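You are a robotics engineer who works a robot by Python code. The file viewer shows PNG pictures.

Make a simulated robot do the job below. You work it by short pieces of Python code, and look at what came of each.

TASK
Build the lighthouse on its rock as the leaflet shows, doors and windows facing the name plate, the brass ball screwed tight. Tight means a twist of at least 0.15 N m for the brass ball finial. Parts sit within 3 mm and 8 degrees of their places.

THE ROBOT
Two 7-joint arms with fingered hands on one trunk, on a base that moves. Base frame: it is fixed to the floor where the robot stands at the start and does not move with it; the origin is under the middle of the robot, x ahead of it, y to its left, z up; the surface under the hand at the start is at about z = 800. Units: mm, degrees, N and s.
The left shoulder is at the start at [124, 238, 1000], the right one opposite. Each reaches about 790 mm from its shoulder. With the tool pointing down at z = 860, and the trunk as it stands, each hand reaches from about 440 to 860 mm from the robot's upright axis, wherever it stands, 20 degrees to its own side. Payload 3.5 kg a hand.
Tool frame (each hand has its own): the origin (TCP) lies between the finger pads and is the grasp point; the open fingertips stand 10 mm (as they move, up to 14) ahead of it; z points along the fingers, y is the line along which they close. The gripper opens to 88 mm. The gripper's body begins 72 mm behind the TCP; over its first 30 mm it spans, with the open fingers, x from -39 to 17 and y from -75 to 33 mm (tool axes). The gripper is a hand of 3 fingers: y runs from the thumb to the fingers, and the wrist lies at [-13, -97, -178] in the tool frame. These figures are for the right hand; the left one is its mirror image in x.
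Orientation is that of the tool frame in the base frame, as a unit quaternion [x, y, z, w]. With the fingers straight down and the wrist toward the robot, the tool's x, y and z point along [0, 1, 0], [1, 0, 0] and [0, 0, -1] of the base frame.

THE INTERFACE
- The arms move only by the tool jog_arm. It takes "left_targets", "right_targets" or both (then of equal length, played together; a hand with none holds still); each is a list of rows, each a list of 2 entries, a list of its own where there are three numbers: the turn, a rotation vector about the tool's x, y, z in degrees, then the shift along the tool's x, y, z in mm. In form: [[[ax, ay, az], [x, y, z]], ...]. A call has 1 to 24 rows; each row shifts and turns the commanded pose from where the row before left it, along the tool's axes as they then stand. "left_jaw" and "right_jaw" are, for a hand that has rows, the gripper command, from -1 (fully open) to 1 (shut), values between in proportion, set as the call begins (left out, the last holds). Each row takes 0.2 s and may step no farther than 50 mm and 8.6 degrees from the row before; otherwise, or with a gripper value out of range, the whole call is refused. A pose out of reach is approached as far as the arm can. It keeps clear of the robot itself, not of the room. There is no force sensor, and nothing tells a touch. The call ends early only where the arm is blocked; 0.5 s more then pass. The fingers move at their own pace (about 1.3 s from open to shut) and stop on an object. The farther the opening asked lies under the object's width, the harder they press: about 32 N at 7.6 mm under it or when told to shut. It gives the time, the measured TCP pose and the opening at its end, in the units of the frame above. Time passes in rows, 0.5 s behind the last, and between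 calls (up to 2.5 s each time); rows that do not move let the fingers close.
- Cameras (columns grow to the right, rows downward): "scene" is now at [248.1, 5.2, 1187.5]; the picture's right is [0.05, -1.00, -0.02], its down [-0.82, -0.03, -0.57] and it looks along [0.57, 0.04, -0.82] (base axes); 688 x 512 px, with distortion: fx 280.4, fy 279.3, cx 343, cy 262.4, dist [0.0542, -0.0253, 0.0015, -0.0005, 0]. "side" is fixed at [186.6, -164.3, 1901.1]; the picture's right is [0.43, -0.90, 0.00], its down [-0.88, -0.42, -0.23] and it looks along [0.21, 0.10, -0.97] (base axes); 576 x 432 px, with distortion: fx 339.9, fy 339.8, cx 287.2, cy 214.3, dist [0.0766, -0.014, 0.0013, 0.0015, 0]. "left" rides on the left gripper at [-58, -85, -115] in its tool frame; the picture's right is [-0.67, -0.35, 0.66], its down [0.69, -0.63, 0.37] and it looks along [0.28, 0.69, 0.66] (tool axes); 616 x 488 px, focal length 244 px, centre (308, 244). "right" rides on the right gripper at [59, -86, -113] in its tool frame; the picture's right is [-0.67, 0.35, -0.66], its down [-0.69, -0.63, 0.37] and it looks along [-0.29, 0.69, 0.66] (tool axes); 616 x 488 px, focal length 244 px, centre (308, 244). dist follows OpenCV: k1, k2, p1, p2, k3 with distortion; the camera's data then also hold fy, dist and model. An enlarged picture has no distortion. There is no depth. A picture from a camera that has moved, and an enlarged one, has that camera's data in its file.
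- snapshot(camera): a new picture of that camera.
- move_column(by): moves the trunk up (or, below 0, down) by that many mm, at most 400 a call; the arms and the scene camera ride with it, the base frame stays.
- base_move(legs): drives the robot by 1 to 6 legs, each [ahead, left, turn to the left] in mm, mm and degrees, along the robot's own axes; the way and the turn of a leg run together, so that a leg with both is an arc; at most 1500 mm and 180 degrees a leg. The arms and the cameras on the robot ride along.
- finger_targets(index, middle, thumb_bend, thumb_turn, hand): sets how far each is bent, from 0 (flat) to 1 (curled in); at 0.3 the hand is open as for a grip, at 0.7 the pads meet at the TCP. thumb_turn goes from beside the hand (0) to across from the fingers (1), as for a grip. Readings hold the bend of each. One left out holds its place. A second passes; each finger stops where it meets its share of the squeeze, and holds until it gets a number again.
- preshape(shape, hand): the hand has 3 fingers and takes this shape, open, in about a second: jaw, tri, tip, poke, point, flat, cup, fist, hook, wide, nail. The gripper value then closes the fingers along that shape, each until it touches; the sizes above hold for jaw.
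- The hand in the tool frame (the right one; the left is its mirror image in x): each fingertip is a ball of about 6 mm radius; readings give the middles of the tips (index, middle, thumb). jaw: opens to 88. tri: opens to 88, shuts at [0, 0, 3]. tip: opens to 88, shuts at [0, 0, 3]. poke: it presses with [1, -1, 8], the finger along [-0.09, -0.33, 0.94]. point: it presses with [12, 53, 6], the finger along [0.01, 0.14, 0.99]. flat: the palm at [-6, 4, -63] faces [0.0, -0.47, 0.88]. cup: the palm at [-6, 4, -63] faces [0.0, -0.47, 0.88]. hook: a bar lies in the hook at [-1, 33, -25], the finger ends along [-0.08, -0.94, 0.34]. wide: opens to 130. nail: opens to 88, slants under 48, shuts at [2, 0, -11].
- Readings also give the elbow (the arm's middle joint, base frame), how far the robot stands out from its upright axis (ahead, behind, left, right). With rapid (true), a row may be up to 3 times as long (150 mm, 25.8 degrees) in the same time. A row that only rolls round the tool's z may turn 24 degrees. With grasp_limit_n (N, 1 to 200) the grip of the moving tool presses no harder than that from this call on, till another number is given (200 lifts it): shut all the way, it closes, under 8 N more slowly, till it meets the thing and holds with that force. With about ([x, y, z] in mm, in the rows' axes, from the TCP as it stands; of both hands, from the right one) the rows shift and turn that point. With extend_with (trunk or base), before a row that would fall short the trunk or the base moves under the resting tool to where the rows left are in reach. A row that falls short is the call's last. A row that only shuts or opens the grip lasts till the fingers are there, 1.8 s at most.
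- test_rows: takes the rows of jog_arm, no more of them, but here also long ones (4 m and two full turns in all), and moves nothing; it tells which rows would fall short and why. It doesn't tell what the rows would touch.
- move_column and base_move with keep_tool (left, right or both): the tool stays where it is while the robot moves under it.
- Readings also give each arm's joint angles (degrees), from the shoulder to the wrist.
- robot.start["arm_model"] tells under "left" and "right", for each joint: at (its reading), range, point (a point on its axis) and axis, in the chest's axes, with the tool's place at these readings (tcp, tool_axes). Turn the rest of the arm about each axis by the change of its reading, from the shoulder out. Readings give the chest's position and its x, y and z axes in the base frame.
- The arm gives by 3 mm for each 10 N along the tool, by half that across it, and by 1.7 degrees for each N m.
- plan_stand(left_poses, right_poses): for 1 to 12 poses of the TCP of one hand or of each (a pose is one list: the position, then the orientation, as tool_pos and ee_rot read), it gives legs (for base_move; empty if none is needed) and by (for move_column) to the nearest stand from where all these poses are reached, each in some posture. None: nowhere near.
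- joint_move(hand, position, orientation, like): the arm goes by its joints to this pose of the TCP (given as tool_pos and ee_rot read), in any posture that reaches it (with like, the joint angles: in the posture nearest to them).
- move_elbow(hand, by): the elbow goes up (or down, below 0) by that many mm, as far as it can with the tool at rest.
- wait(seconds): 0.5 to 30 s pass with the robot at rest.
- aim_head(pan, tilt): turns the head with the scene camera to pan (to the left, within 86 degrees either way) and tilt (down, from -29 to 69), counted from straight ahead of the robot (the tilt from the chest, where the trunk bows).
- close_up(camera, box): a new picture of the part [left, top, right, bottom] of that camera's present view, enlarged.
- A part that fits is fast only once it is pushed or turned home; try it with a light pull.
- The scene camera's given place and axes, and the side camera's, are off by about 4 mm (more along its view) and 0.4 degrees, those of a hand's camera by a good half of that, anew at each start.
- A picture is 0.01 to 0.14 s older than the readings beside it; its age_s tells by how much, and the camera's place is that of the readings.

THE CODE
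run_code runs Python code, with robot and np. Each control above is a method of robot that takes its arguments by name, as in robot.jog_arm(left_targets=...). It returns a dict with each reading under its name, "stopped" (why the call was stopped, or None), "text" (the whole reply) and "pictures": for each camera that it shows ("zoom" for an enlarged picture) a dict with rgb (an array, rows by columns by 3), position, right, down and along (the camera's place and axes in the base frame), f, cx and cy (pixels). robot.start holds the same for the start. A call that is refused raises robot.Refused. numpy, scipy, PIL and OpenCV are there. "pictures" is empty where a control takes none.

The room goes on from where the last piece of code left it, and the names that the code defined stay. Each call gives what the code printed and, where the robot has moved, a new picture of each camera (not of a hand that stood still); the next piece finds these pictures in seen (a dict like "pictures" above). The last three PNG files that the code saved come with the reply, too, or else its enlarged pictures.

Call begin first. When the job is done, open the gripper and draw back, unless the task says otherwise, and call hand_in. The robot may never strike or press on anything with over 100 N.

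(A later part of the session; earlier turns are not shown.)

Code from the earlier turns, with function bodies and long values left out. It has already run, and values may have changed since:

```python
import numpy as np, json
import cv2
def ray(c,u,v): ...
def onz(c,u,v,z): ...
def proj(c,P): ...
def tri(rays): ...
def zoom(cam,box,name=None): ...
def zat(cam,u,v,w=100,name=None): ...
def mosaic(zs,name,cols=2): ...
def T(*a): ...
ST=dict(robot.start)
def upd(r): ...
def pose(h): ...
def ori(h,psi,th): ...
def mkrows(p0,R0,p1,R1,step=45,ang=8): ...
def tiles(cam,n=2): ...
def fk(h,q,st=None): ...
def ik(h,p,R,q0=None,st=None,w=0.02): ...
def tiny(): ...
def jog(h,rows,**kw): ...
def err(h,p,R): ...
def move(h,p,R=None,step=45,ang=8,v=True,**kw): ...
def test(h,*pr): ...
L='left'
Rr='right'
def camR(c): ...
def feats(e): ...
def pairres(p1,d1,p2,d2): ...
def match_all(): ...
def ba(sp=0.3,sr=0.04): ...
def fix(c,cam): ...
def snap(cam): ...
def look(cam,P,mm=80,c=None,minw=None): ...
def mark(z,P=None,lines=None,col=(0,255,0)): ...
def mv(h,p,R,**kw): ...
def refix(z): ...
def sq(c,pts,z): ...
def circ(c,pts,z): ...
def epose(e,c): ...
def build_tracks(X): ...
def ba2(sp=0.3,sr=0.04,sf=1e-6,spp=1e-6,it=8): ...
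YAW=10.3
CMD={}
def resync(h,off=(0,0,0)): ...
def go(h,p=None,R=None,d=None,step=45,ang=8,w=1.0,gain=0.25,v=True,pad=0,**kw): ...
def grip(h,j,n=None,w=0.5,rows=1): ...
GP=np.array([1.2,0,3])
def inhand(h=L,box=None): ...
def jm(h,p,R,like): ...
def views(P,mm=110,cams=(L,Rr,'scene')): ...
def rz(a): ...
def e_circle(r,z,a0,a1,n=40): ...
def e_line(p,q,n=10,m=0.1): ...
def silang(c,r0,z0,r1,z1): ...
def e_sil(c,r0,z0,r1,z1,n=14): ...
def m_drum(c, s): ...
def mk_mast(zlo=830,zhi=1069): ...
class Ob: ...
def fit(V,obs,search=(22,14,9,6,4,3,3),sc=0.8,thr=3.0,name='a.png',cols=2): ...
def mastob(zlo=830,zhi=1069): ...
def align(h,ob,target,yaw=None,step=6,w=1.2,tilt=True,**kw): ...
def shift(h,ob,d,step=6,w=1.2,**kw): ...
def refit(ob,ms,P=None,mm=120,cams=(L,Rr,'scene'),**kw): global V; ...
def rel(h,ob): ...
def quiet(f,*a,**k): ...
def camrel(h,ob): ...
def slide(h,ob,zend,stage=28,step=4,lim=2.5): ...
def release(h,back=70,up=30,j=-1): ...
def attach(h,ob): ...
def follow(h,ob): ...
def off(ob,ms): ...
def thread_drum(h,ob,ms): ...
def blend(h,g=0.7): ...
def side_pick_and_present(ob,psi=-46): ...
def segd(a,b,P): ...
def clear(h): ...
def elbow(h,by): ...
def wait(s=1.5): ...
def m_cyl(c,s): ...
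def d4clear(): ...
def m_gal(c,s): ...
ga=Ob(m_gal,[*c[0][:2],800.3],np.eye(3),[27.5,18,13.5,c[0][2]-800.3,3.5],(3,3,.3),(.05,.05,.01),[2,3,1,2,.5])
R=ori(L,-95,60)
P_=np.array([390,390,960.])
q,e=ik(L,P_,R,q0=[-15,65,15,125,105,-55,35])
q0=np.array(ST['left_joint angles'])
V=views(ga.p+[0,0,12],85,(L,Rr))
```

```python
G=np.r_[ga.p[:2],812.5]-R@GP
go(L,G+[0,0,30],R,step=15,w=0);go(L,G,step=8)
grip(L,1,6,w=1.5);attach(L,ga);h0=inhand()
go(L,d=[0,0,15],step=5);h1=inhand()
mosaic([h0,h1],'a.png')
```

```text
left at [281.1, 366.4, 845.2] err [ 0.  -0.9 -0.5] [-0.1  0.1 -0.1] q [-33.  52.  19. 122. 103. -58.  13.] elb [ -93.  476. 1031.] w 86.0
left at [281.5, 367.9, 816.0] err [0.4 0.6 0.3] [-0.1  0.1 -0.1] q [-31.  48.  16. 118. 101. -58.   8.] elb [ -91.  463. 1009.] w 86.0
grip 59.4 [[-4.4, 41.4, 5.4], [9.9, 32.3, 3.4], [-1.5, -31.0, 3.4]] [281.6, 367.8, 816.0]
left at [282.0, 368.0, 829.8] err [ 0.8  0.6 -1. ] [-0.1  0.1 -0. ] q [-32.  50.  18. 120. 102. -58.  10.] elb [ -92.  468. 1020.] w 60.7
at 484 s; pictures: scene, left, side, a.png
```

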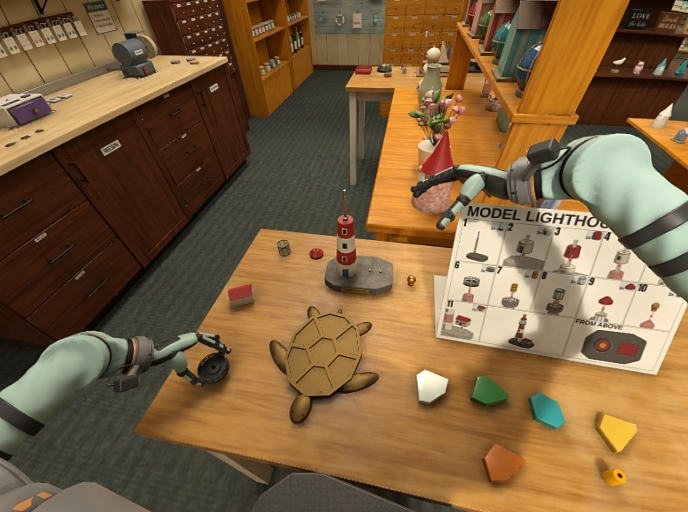

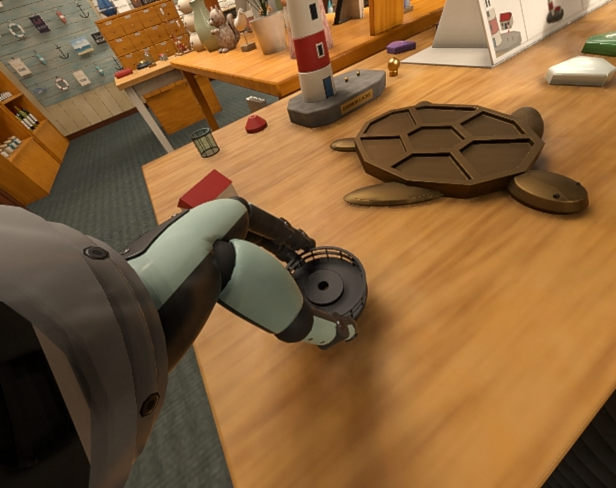

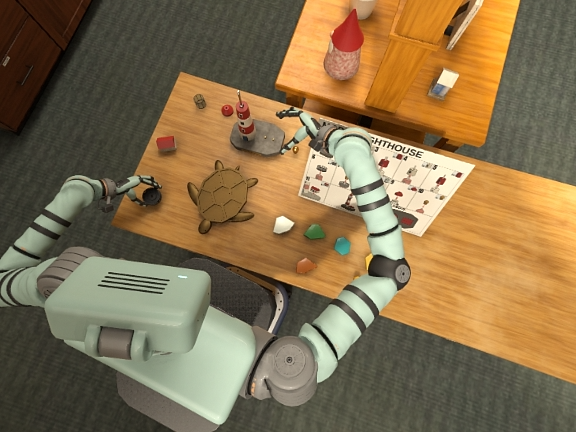

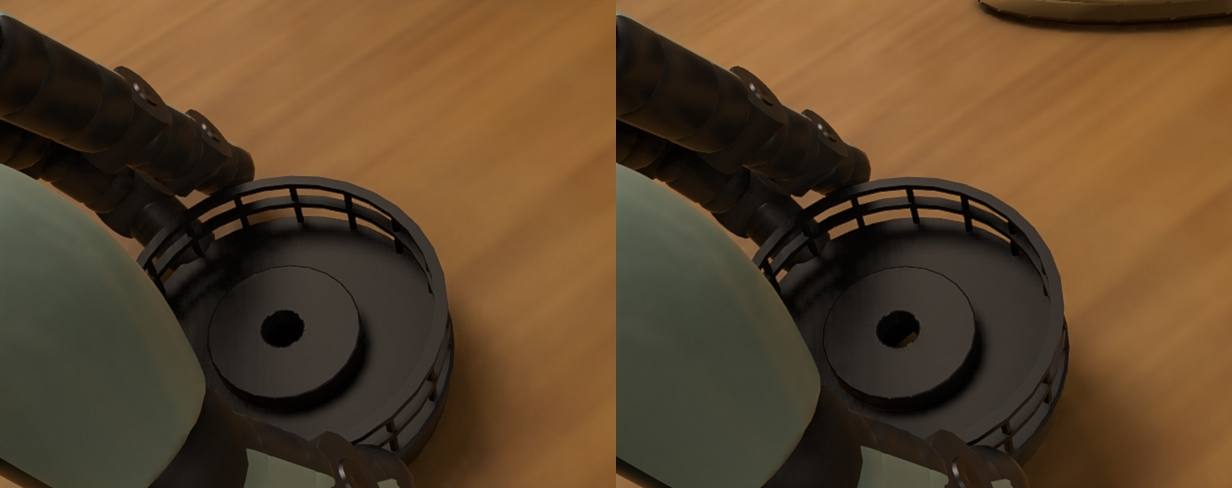

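```python
go(L,d=[0,0,-15],step=4,w=0.5)
grip(L,-0.9,w=0.5);grip(L,1,10,w=1.5);attach(L,ga);h0=inhand()
go(L,d=[0,0,15],step=5);h1=inhand();print(ST['left_fingertips'])
mosaic([h0,h1],'a.png')
```

```text
left at [280.3, 369.1, 815.2] err [-0.9  1.7 -0.6] [-0.1  0.1 -0. ] q [-31.  48.  16. 118. 101. -58.   8.] elb [ -93.  460. 1011.] w 60.7
grip 80.7 [[-5.6, 47.0, 2.8], [10.1, 48.1, 3.3], [0.1, -48.2, 1.5]] [280.3, 369.1, 815.3]
grip 50.0 [[-5.9, 30.1, 3.0], [9.3, 30.6, 3.2], [0.0, -33.0, 2.9]] [280.3, 369.1, 815.2]
left at [280.7, 366.8, 829.4] err [-0.5 -0.6 -1.4] [-0.1  0.1 -0. ] q [-32.  50.  17. 120. 102. -58.  10.] elb [ -93.  467. 1020.] w 50.0
[[-5.9, 30.1, 3.0], [9.3, 30.6, 3.2], [0.0, -33.0, 2.9]]
at 493 s; pictures: scene, left, side, a.png
```

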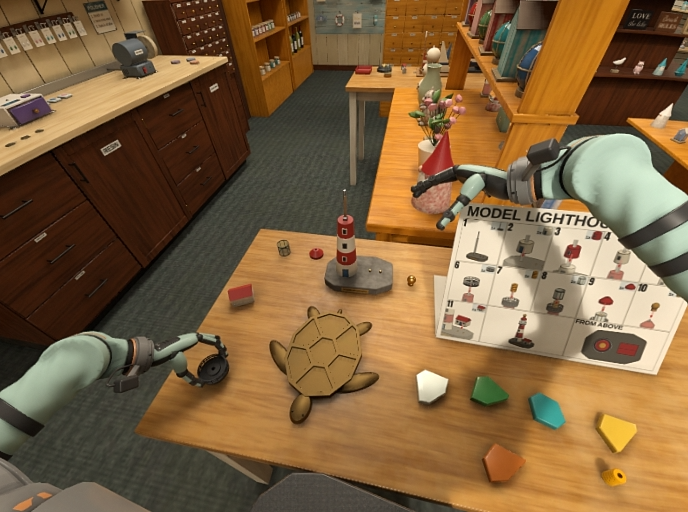

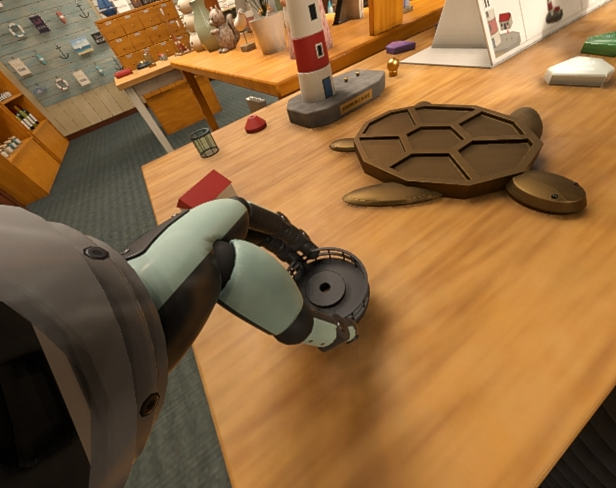

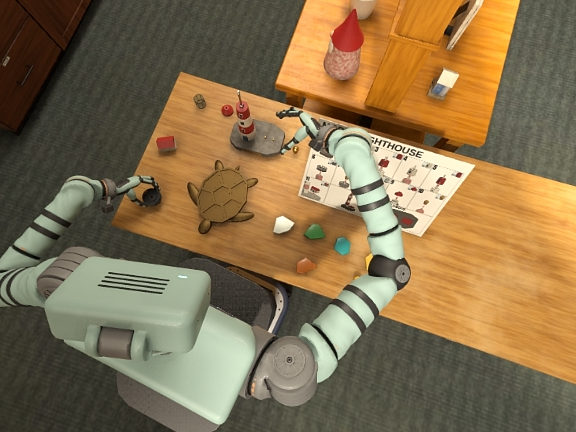

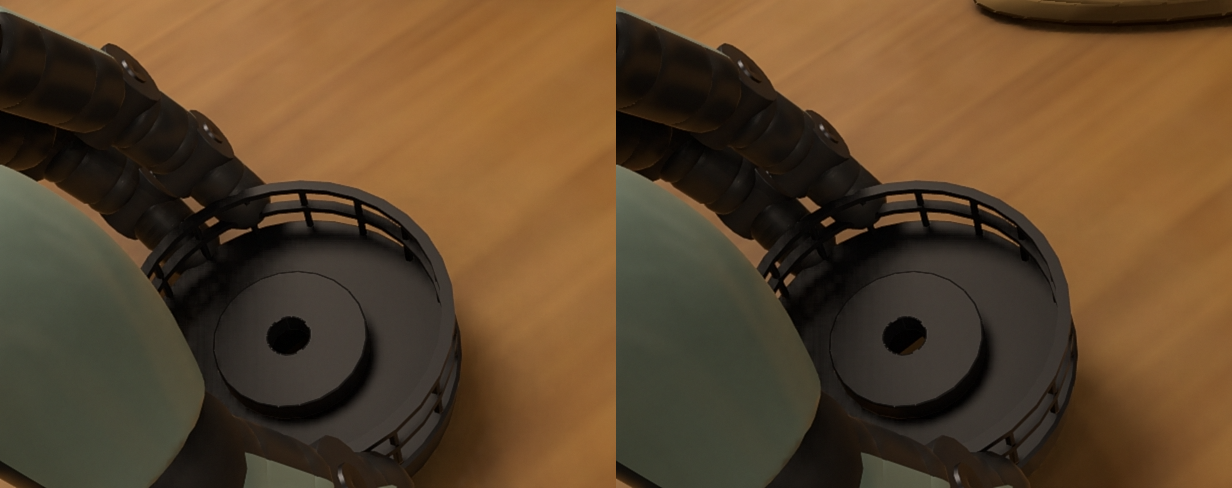

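```python
W_=[([330,380,900],ori(L,-95,60)),([470,360,1000],ori(L,-85,60)),([520,290,1190],ori(L,-80,50)),([520,250,1200],ori(L,-85,12))]
test(L,*W_)
for p_,R_ in W_: go(L,p_,R_,step=30,w=0)
wait(1.5);follow(L,ga)
z=look(Rr,ga.p,80);zs=look('scene',ga.p,80)
def bright(im,g=0.5): return (255*(im/255.)**g).astype(np.uint8)
mosaic([bright(z['rgb']),bright(zs['rgb'])],'a.png')
```

```text
every row is in reach
left fingertips at the last pose, as now bent (base frame): [[550.0, 250.0, 1204.0], [551.0, 253.0, 1191.0], [489.0, 245.0, 1199.0]]
left at [330.5, 380.4, 900.5] err [0.5 0.4 0.5] [ 0.1 -0.1  0.4] q [-27.  61.  23. 120. 108. -61.  22.] elb [ -47.  502. 1056.] w 48.3
left at [471.5, 361.2, 997.9] err [ 1.5  1.2 -2.1] [0.1 0.1 0.3] q [  8.  79.   3. 111. 102. -61.  54.] elb [  90.  538. 1112.] w 48.3
left at [521.6, 290.3, 1188.5] err [ 1.6  0.3 -1.5] [0.1 0.1 0.3] q [ 51.  85. -14. 106. 116. -75.  80.] elb [ 175.  518. 1192.] w 48.3
left at [518.9, 250.3, 1199.7] err [-1.1  0.3 -0.3] [0.2 0.1 0.4] q [ 32.  68.   2. 108. 120. -52.  72.] elb [ 168.  506. 1086.] w 48.6
at 500 s; pictures: scene, left, side, a.png
```

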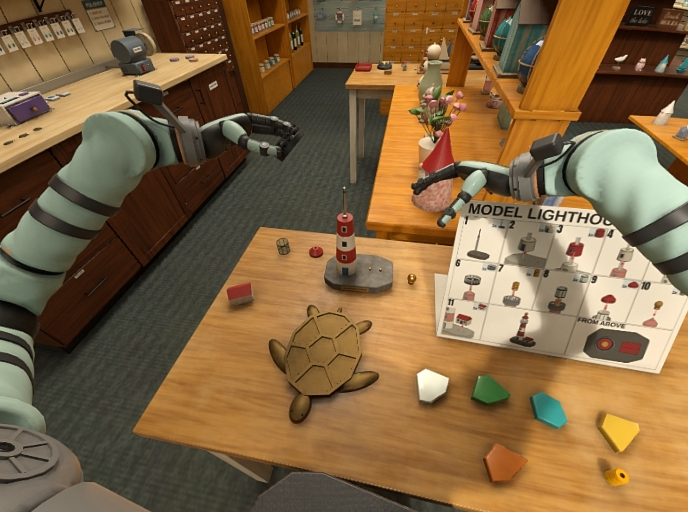

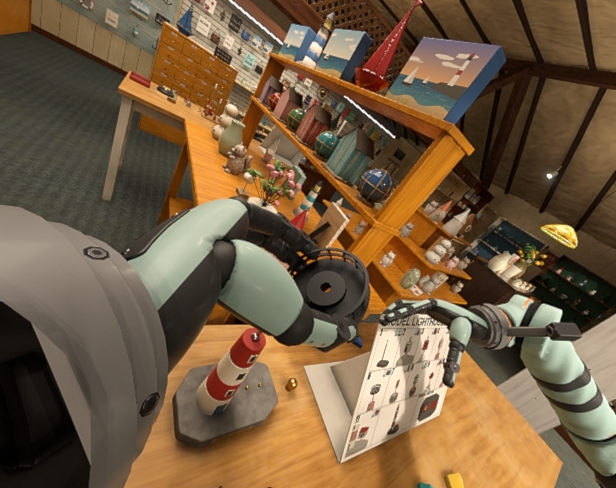

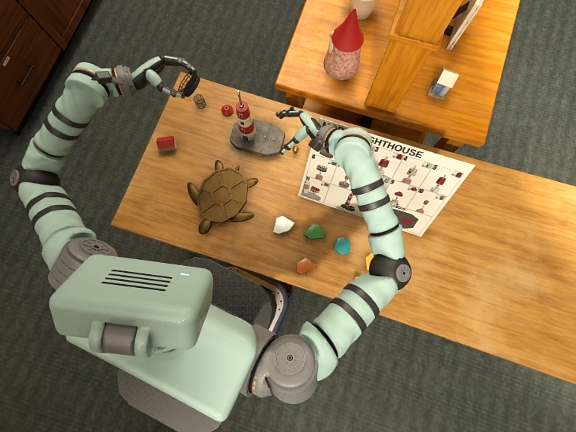

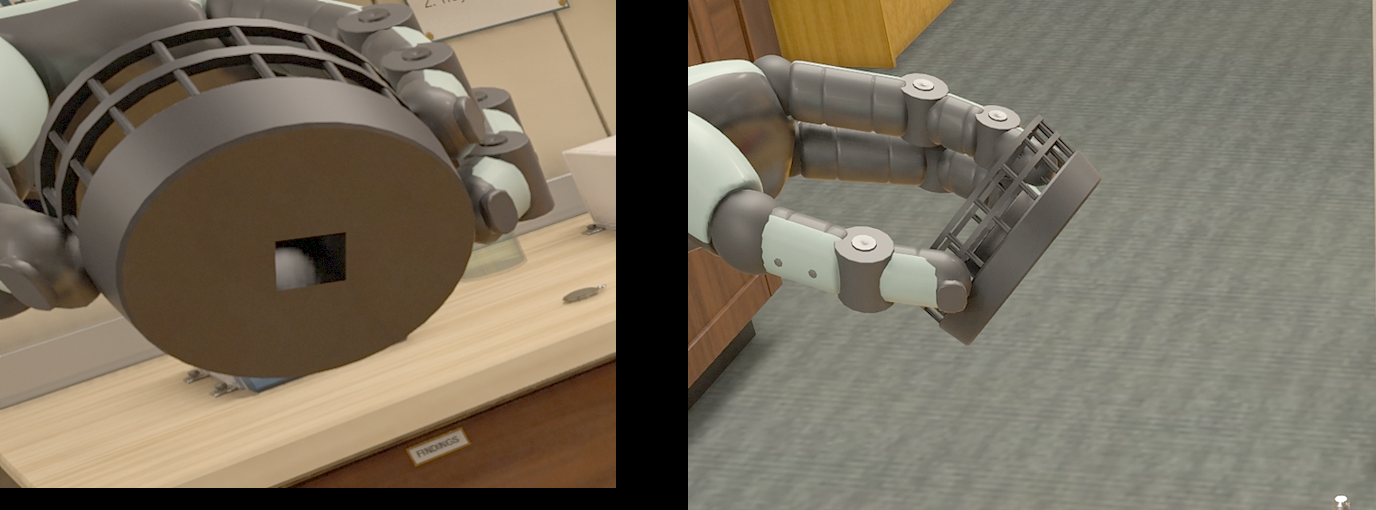

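```python
def m_gal(c,s):
    r,h,rb,hb,rh=s;a,b=silang(c,r,0,r,h) if np.hypot(c[0],c[1])>r else (0,0);E=[]
    if c[2]>0:
        E.append(e_circle(r,0.2,a-b,a+b,36));E.append(e_circle(r,h,a+b,a-b+2*np.pi,36))
        E.append(e_circle(rb,hb,0,2*np.pi,30));E.append(e_circle(rh,hb,0,2*np.pi,20))
    else:
        E.append(e_circle(r-0.3,0,0,2*np.pi,60));E.append(e_circle(r,h,a-b*.8,a+b*.8,20))
        q=np.array([[1,1],[-1,1],[-1,-1],[1,-1],[1,1]])*5.3
        for i in range(4):E.append(e_line([*q[i],0],[*q[i+1],0],8,0.12))
    return E
ga.model=m_gal
def onplane(c,u,v,ob,zz=0):
    p,d=ray(c,u,v);n=ob.R[:,2];t=((ob.p+zz*n-p)@n)/(d@n);return ob.R.T@(p+t*d-ob.p)
Q=np.array([onplane(z,u,v,ga) for u,v in[(275,241),(345,232),(346,280),(276,291)]]);d=Q-Q.mean(0)
a=(np.degrees(np.angle(np.sum((d[:,0]+1j*d[:,1])**4)))/4-45+45)%90-45;print(Q,a)
ga.R=ga.R@rz(a);ga.pr[:]=[3,3,3,3,3,5,.1,.2,.1,.2,.1]
zl=look(L,ga.p+ga.R[:,2]*12,85);zz=dict(z);zz['rgb']=bright(z['rgb'],0.7);V=[zl,zz]
fit(V,[ga],sc=0.7,search=(30,20,12,8,5,3,3),thr=2);attach(L,ga)
for psi in(-45,-60):
    R_=ori(L,psi,60)@ga.hR;print(psi,np.degrees(np.arctan2(R_[1,0],R_[0,0])),np.degrees(R_[:2,2]))
```

```text
[[-4.77 -3.33  0.  ]
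 [ 5.79 -1.71 -0.  ]
 [ 4.22  8.66 -0.  ]
 [-6.7   7.11 -0.  ]] 8.963254636929648
ob 0 p [ 520.03  237.83 1189.53] tilt [-3.55 41.43] yaw 14.4 shape [27.61 20.66 13.12 12.2   3.58] sd [0.51 0.56 0.5  0.22 1.48 1.39]
inliers 0.73 cam [ 0.6 -0.2  0.6 -0.5  0.2 -0.5]
-45 58.299135437328204 [ 1.24 -0.83]
-60 43.299135437328204 [ 0.99 -1.12]
at 500 s; pictures: a.png
```

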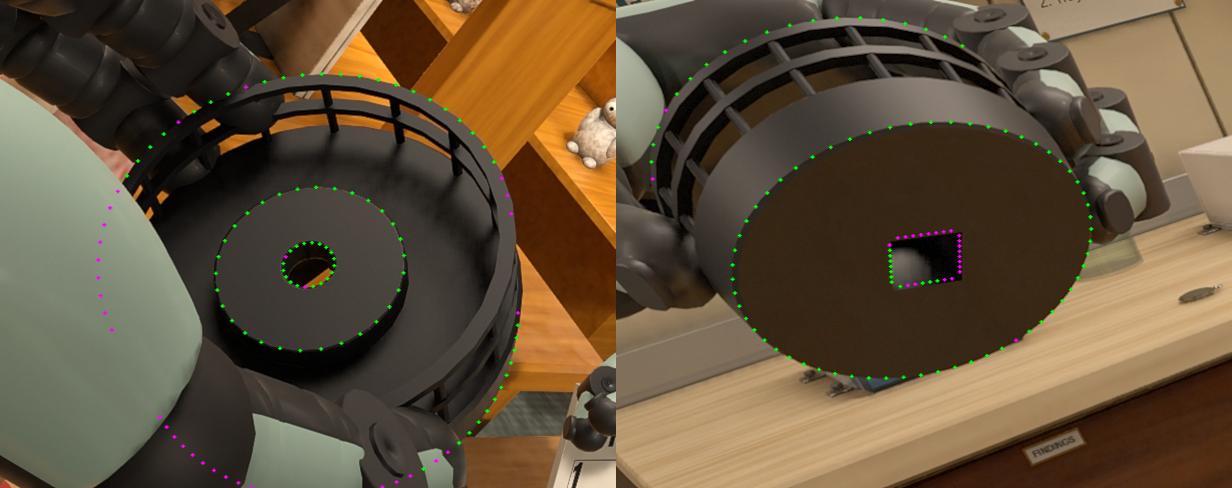

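```python
R=ori(L,-93,60)
go(L,[560,240,1150],R,step=30,w=0)
go(L,np.r_[620.6,190.5,1088]-R@ga.hp,R,step=20,w=1.5);blend(L)
follow(L,ga);print(ga.yaw());ga.pr[:]=[3,3,3,2,2,.01,.05,.05,.05,.05,.05];ms=mastob(995)
refit(ga,ms,P=[620.6,190.5,1078],mm=110,search=(30,20,12,8,5,3,3),thr=2)
```

```text
left at [560.4, 241.3, 1149.2] err [ 0.4  1.3 -0.8] [0.4 0.  0.4] q [ 65.  71. -27.  97. 112. -84.  70.] elb [ 247.  478. 1168.] w 48.5
left at [622.7, 192.8, 1101.7] err [ 1.6  1.3 -2.3] [ 0.3 -0.   0.4] q [ 69.  57. -33.  86. 101. -80.  67.] elb [ 296.  427. 1140.] w 48.8
10.704785681625651
ob 0 p [ 621.59  190.95 1085.76] tilt [-0.58 -1.2 ] yaw 10.7 shape [27.62 20.64 13.11 12.23  3.6 ] sd [0.52 0.5  0.16 0.21 0.21 0.01]
ob 1 p [620.61 190.06   0.  ] tilt [-0. -0.] yaw 10.3 shape [] sd [0.52 0.49 0.   0.   0.   0.  ]
inliers 0.75 cam [ 0.2  0.6 -0.1 -0.1  0.2 -0.3  0.1 -0.7 -0.1]
offset to mast [0.98 0.89] top offset [0.55 0.01]
at 505 s; pictures: scene, left, side, a.png
```

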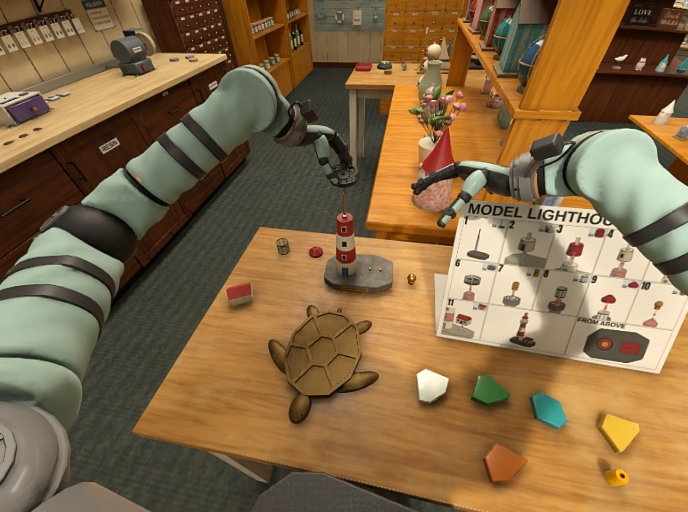

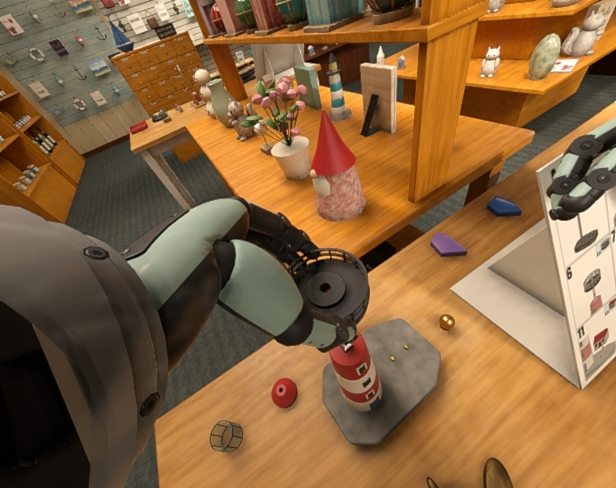

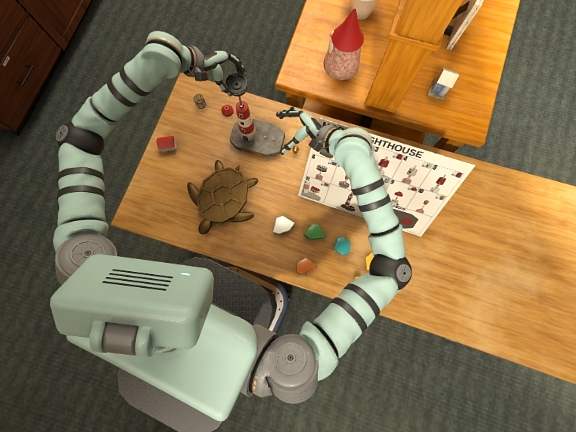

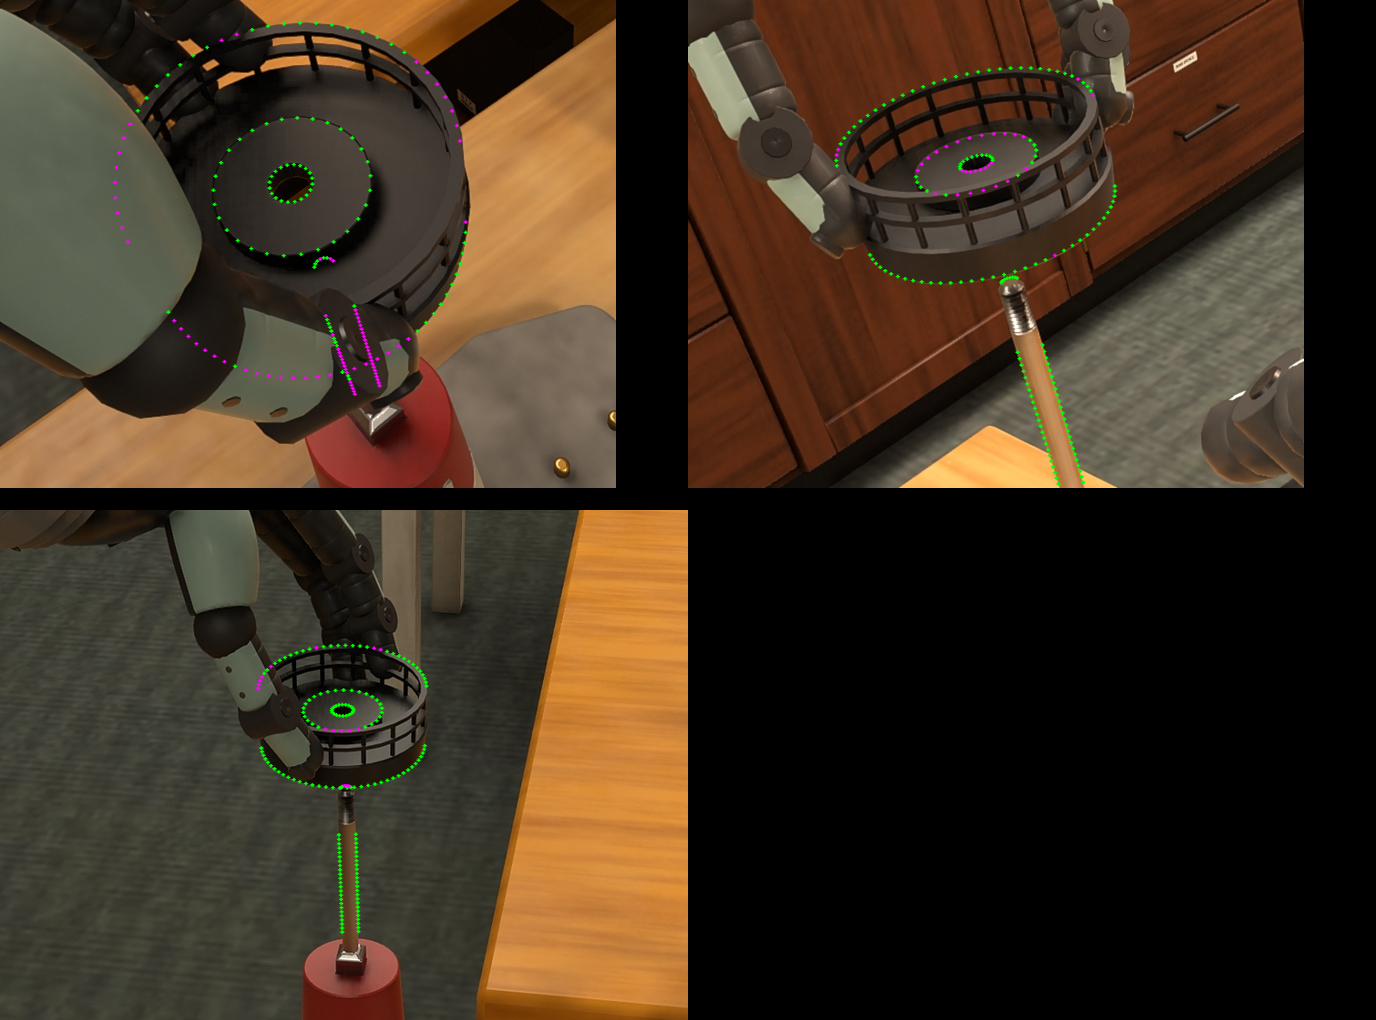

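```python
align(L,ga,[*ms.p[:2],1073],YAW,step=4);quiet(refit,ga,ms,P=[620.6,190.5,1065],mm=110,search=(12,8,5,3,3),thr=2);print(off(ga,ms),ga.p)
align(L,ga,[*(ms.p[:2]+0.3*(ga.p-ms.p)[:2]),1064],YAW,step=3,tilt=False)
refit(ga,ms,P=[620.6,190.5,1062],mm=100,search=(12,8,5,3,3),thr=2)
```

```text
left at [622.7, 192.8, 1089.8] err [1.2 0.9 0.4] [ 0.1 -0.2  0.1] q [ 67.  57. -33.  85. 100. -79.  65.] elb [ 294.  428. 1132.] w 48.5
(np.float64(0.4796397840943863), np.float64(1.1255162298051202)) [ 620.84  190.06 1072.89]
left at [619.4, 192.3, 1080.5] err [-2.   0.1 -0. ] [ 0.1 -0.2  0.1] q [ 65.  56. -31.  86.  99. -79.  65.] elb [ 291.  429. 1124.] w 48.5
ob 0 p [ 619.53  190.42 1064.18] tilt [-0.62  0.97] yaw 10.3 shape [27.59 20.61 13.08 12.26  3.62] sd [0.53 0.51 0.19 0.24 0.26 0.01]
ob 1 p [620.66 190.16   0.  ] tilt [-0. -0.] yaw 10.3 shape [] sd [0.52 0.5  0.   0.   0.   0.  ]
inliers 0.71 cam [ 0.3  0.8  0.1 -0.3 -0.2  0.7  0.1 -0.6 -0.2]
offset to mast [-1.13  0.26] top offset [-1.59  0.98]
at 510 s; pictures: scene, left, side, a.png
```

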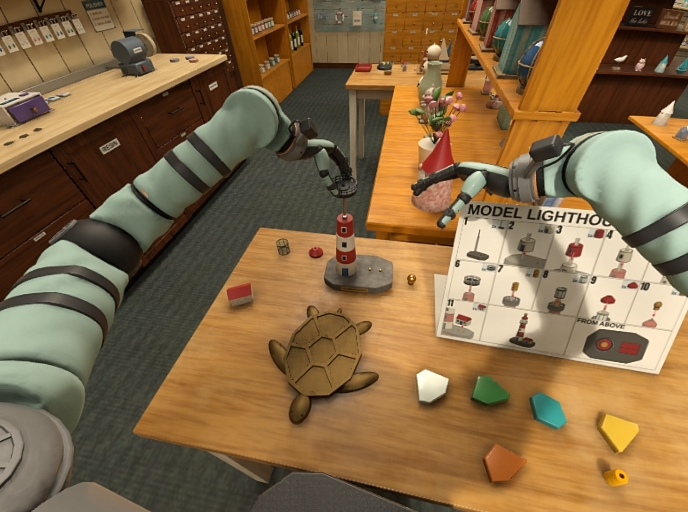

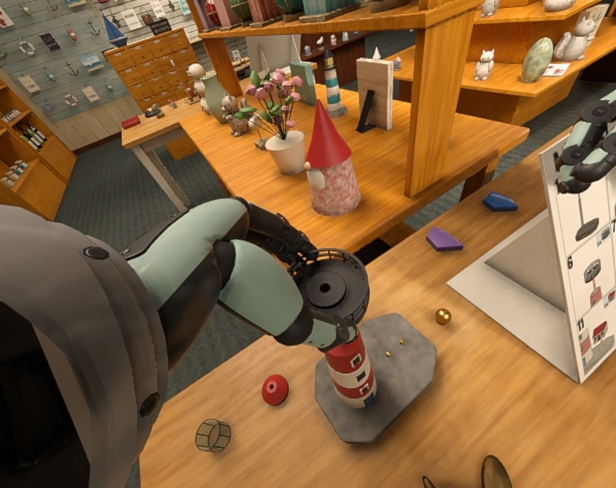

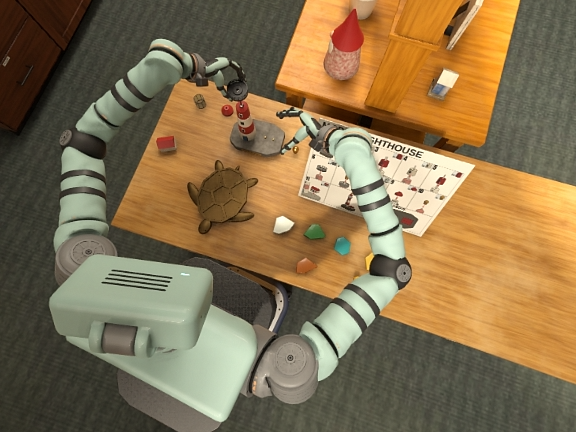

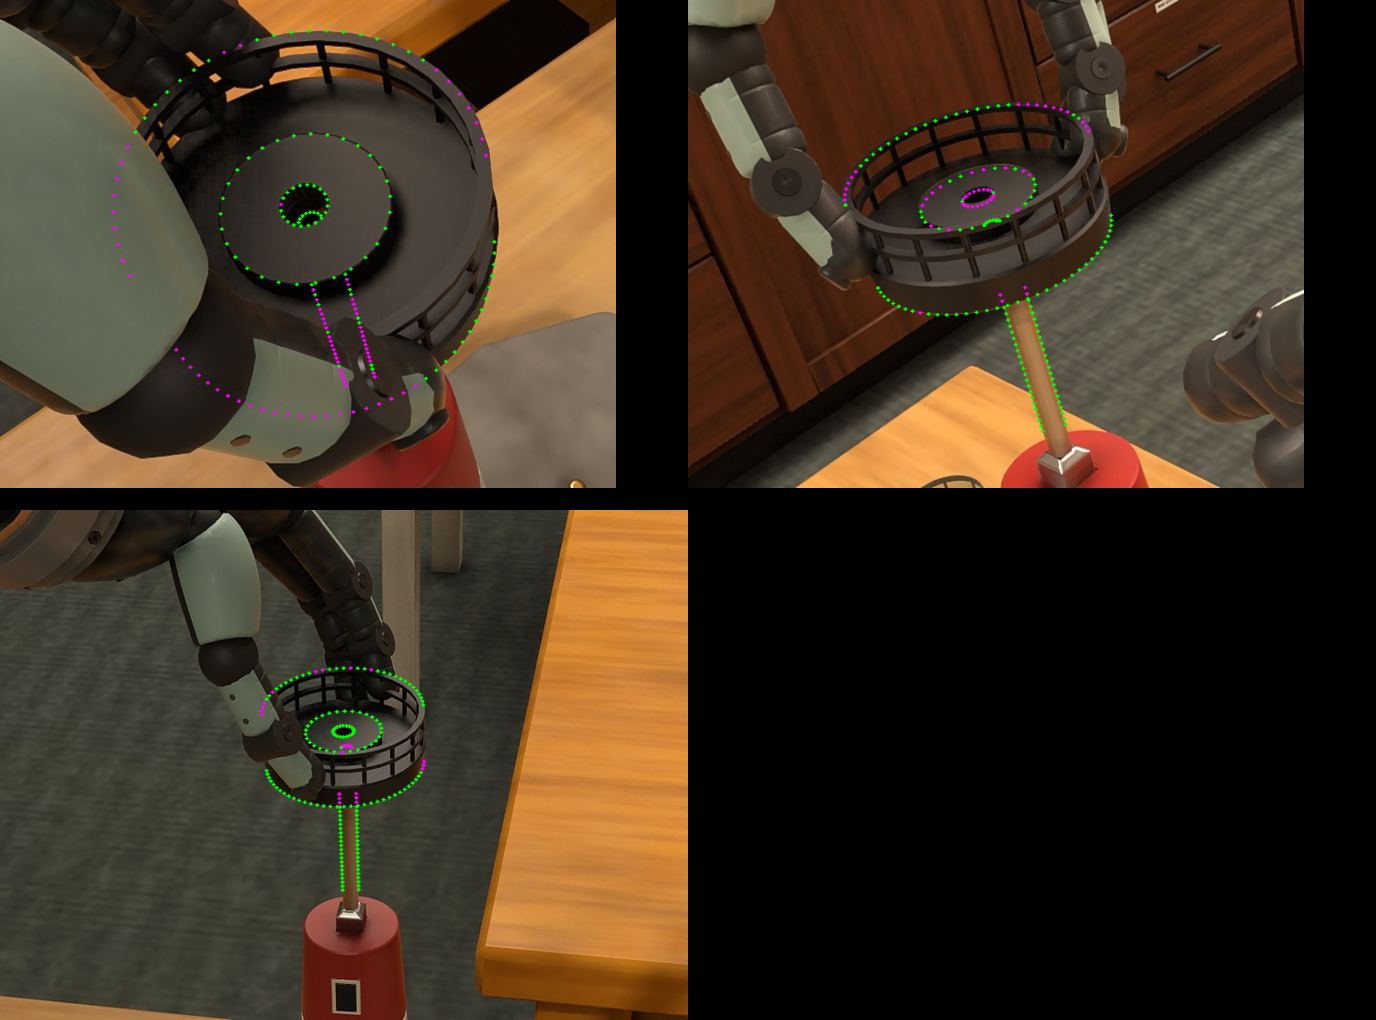

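```python
shift(L,ga,[0.9,-0.3,0],step=2,w=0.5)
shift(L,ga,[0,0,-10],step=1.5)
refit(ga,ms,P=[620.6,190.5,1055],mm=100,search=(14,10,6,3,3),thr=2)
```

```text
left at [621.8, 192.3, 1080.4] err [-0.5  0.4 -0.1] [ 0.  -0.3  0. ] q [ 65.  55. -31.  86.  99. -79.  65.] elb [ 294.  426. 1124.] w 48.5
left at [620.4, 191.9, 1070.1] err [-1.9 -0.  -0.4] [ 0.  -0.3  0. ] q [ 64.  55. -31.  86.  98. -78.  64.] elb [ 292.  431. 1118.] w 48.9
ob 0 p [ 621.27  190.37 1054.23] tilt [-0.13  0.54] yaw 10.3 shape [27.58 20.6  13.07 12.26  3.63] sd [0.53 0.51 0.19 0.25 0.27 0.01]
ob 1 p [621.21 190.69   0.  ] tilt [-0. -0.] yaw 10.3 shape [] sd [0.52 0.5  0.   0.   0.   0.  ]
inliers 0.70 cam [-0.2  0.4 -0.6 -0.  -0.2  0.7  0.1 -0.3  0.1]
offset to mast [ 0.06 -0.32] top offset [-0.03  0.08]
at 513 s; pictures: scene, left, side, a.png
```

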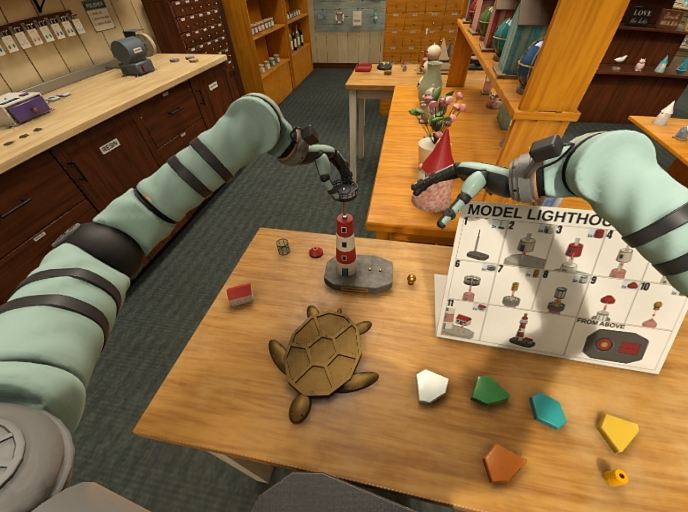

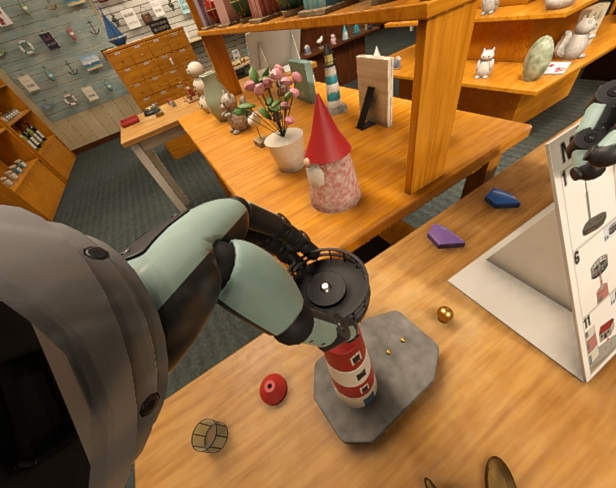

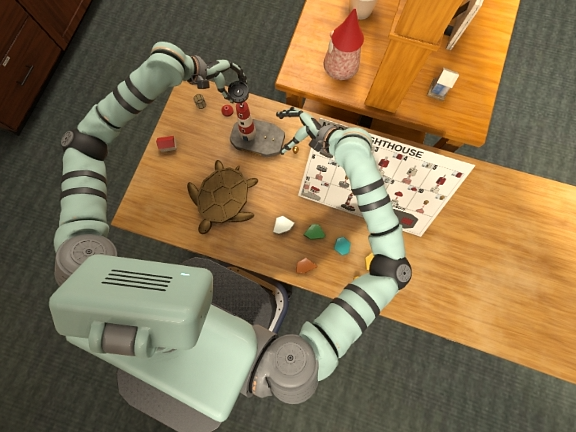

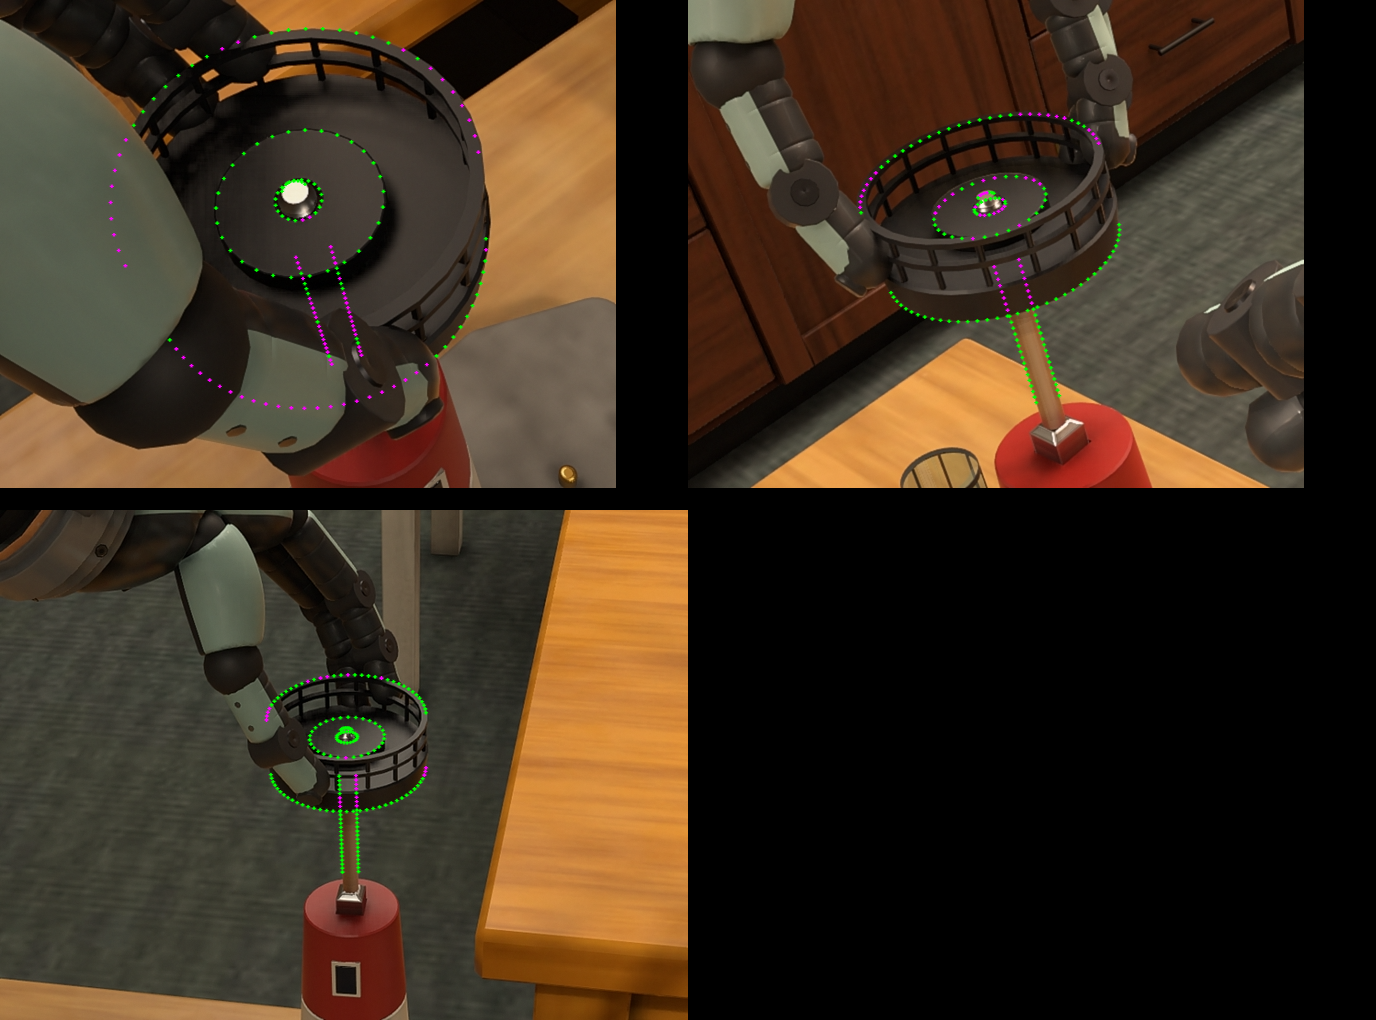

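```python
z=slide(L,ga,1003,stage=17,step=3,lim=2)
assert ga.p[2]<1004
z=slide(L,ga,992.8,stage=3.4,step=1.2,lim=1.6)
wait(0.5)
refit(ga,ms,P=[620.6,190.5,1025],mm=130,search=(14,10,6,3,3),thr=2)
```

```text
z 1037.2 slip [ 3.  -0.2 -5.4] err [-0.2 -0.9  0.1] tilt [0.5 0.3] w 48.9
SLIP
Traceback (most recent call last):
  File "code75", line 3, in <module>
    assert ga.p[2]<1004
           ^^^^^^^^^^^^
AssertionError
at 515 s; pictures: scene, left, side, 908_zoom.png, 911_zoom.png
```

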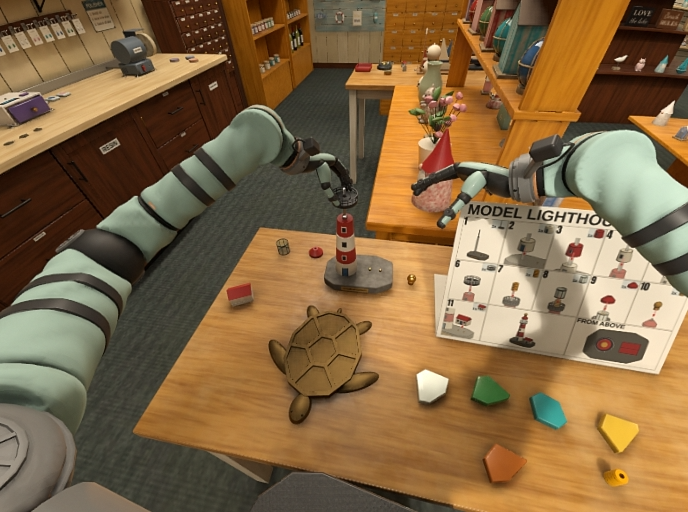

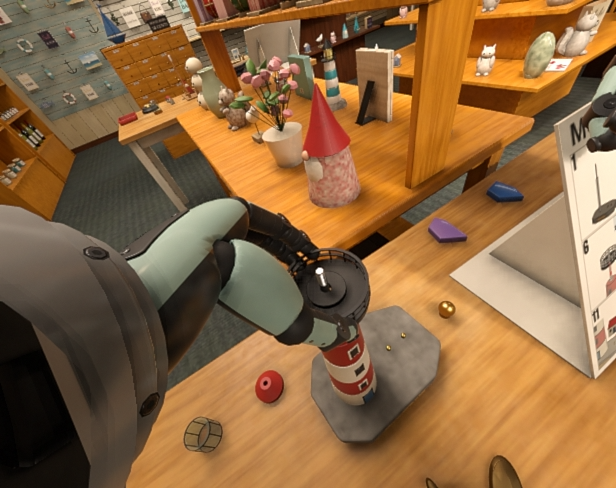

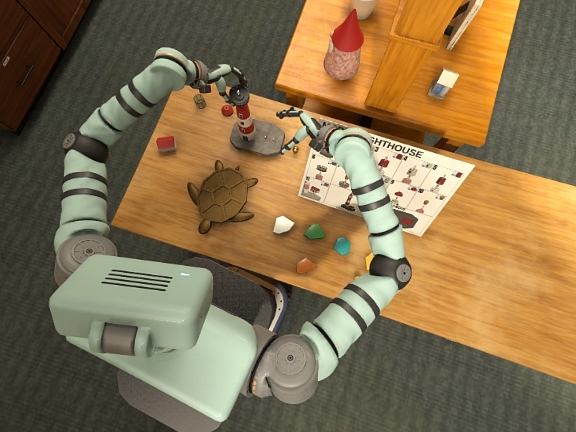

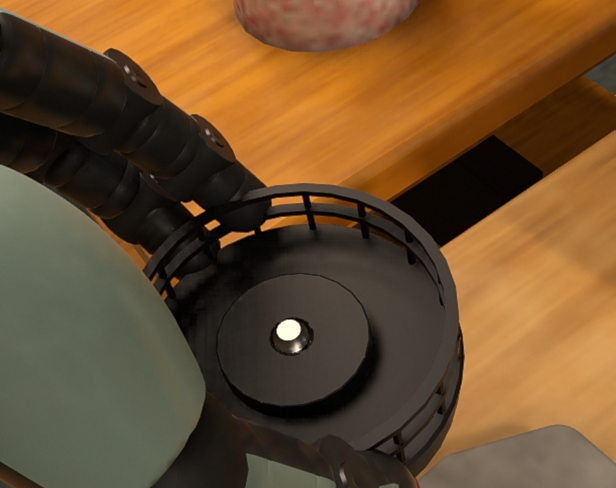

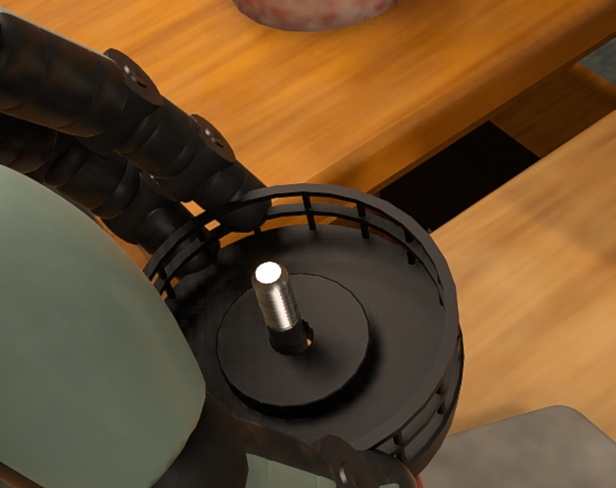

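```python
def pshift(a,b,box,m=40):
    l,t,r,bt=box;A=cv2.cvtColor(a['rgb'],cv2.COLOR_RGB2GRAY)[t:bt,l:r];H,W=b['rgb'].shape[:2]
    l0,t0=max(l-m,0),max(t-m,0);B=cv2.cvtColor(b['rgb'],cv2.COLOR_RGB2GRAY)[t0:min(bt+m,H),l0:min(r+m,W)]
    s=cv2.matchTemplate(B,A,cv2.TM_CCOEFF_NORMED);j,i=np.unravel_index(s.argmax(),s.shape);return np.array([i+l0-l,j+t0-t]),float(s.max())
def slide2(h,ob,zend,box,stage=15,step=3,lim=8,zb=None):
    z0=inhand(h,zb)
    while ob.p[2]>zend+0.01:
        quiet(shift,h,ob,[0,0,-min(stage,ob.p[2]-zend)],step=step,w=0.5)
        z=inhand(h,zb);s,q=pshift(z0,z,box);print('z %.1f'%ob.p[2],'px',s,'q %.2f'%q,'err',err(h,*CMD[h])[0].round(1),'w',ST[h+'_gripper_width'])
        if np.linalg.norm(s)>lim: print('SLIP');break
    return z
z=slide2(L,ga,1003,(320,180,440,400),stage=17.2)
assert ga.p[2]<1004
z=slide2(L,ga,992.8,(320,180,440,400),stage=3.4,step=1.2,lim=7)
wait(0.5)
refit(ga,ms,P=[620.6,190.5,1025],mm=130,search=(14,10,6,3,3),thr=2)
```

```text
z 1020.0 px [-1  0] q 0.70 err [-1.5  0.5  0.5] w 48.9
z 1003.0 px [-22 -29] q 0.44 err [-1.   1.  -0.5] w 48.9
SLIP
z 999.6 px [-1 -2] q 0.99 err [-2.4  1.6  0.5] w 49.0
z 996.2 px [-2 -6] q 0.91 err [-1.8  1.8 -0.9] w 48.9
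z 992.8 px [-2 -4] q 0.79 err [-2.7  0.8  0.1] w 48.9
ob 0 p [620.21 190.51 993.62] tilt [-0.07  0.39] yaw 10.3 shape [27.58 20.6  13.08 12.25  3.64] sd [0.53 0.49 0.17 0.3  0.3  0.01]
ob 1 p [620.47 190.28   0.  ] tilt [-0. -0.] yaw 10.3 shape [] sd [0.53 0.48 0.   0.   0.   0.  ]
inliers 0.89 cam [ 0.1  0.4 -0.2  0.2  0.2 -0.  -0.1 -0.5 -0.3]
offset to mast [-0.26  0.23] top offset [-0.31  0.52]
at 525 s; pictures: scene, left, side, a.png
```

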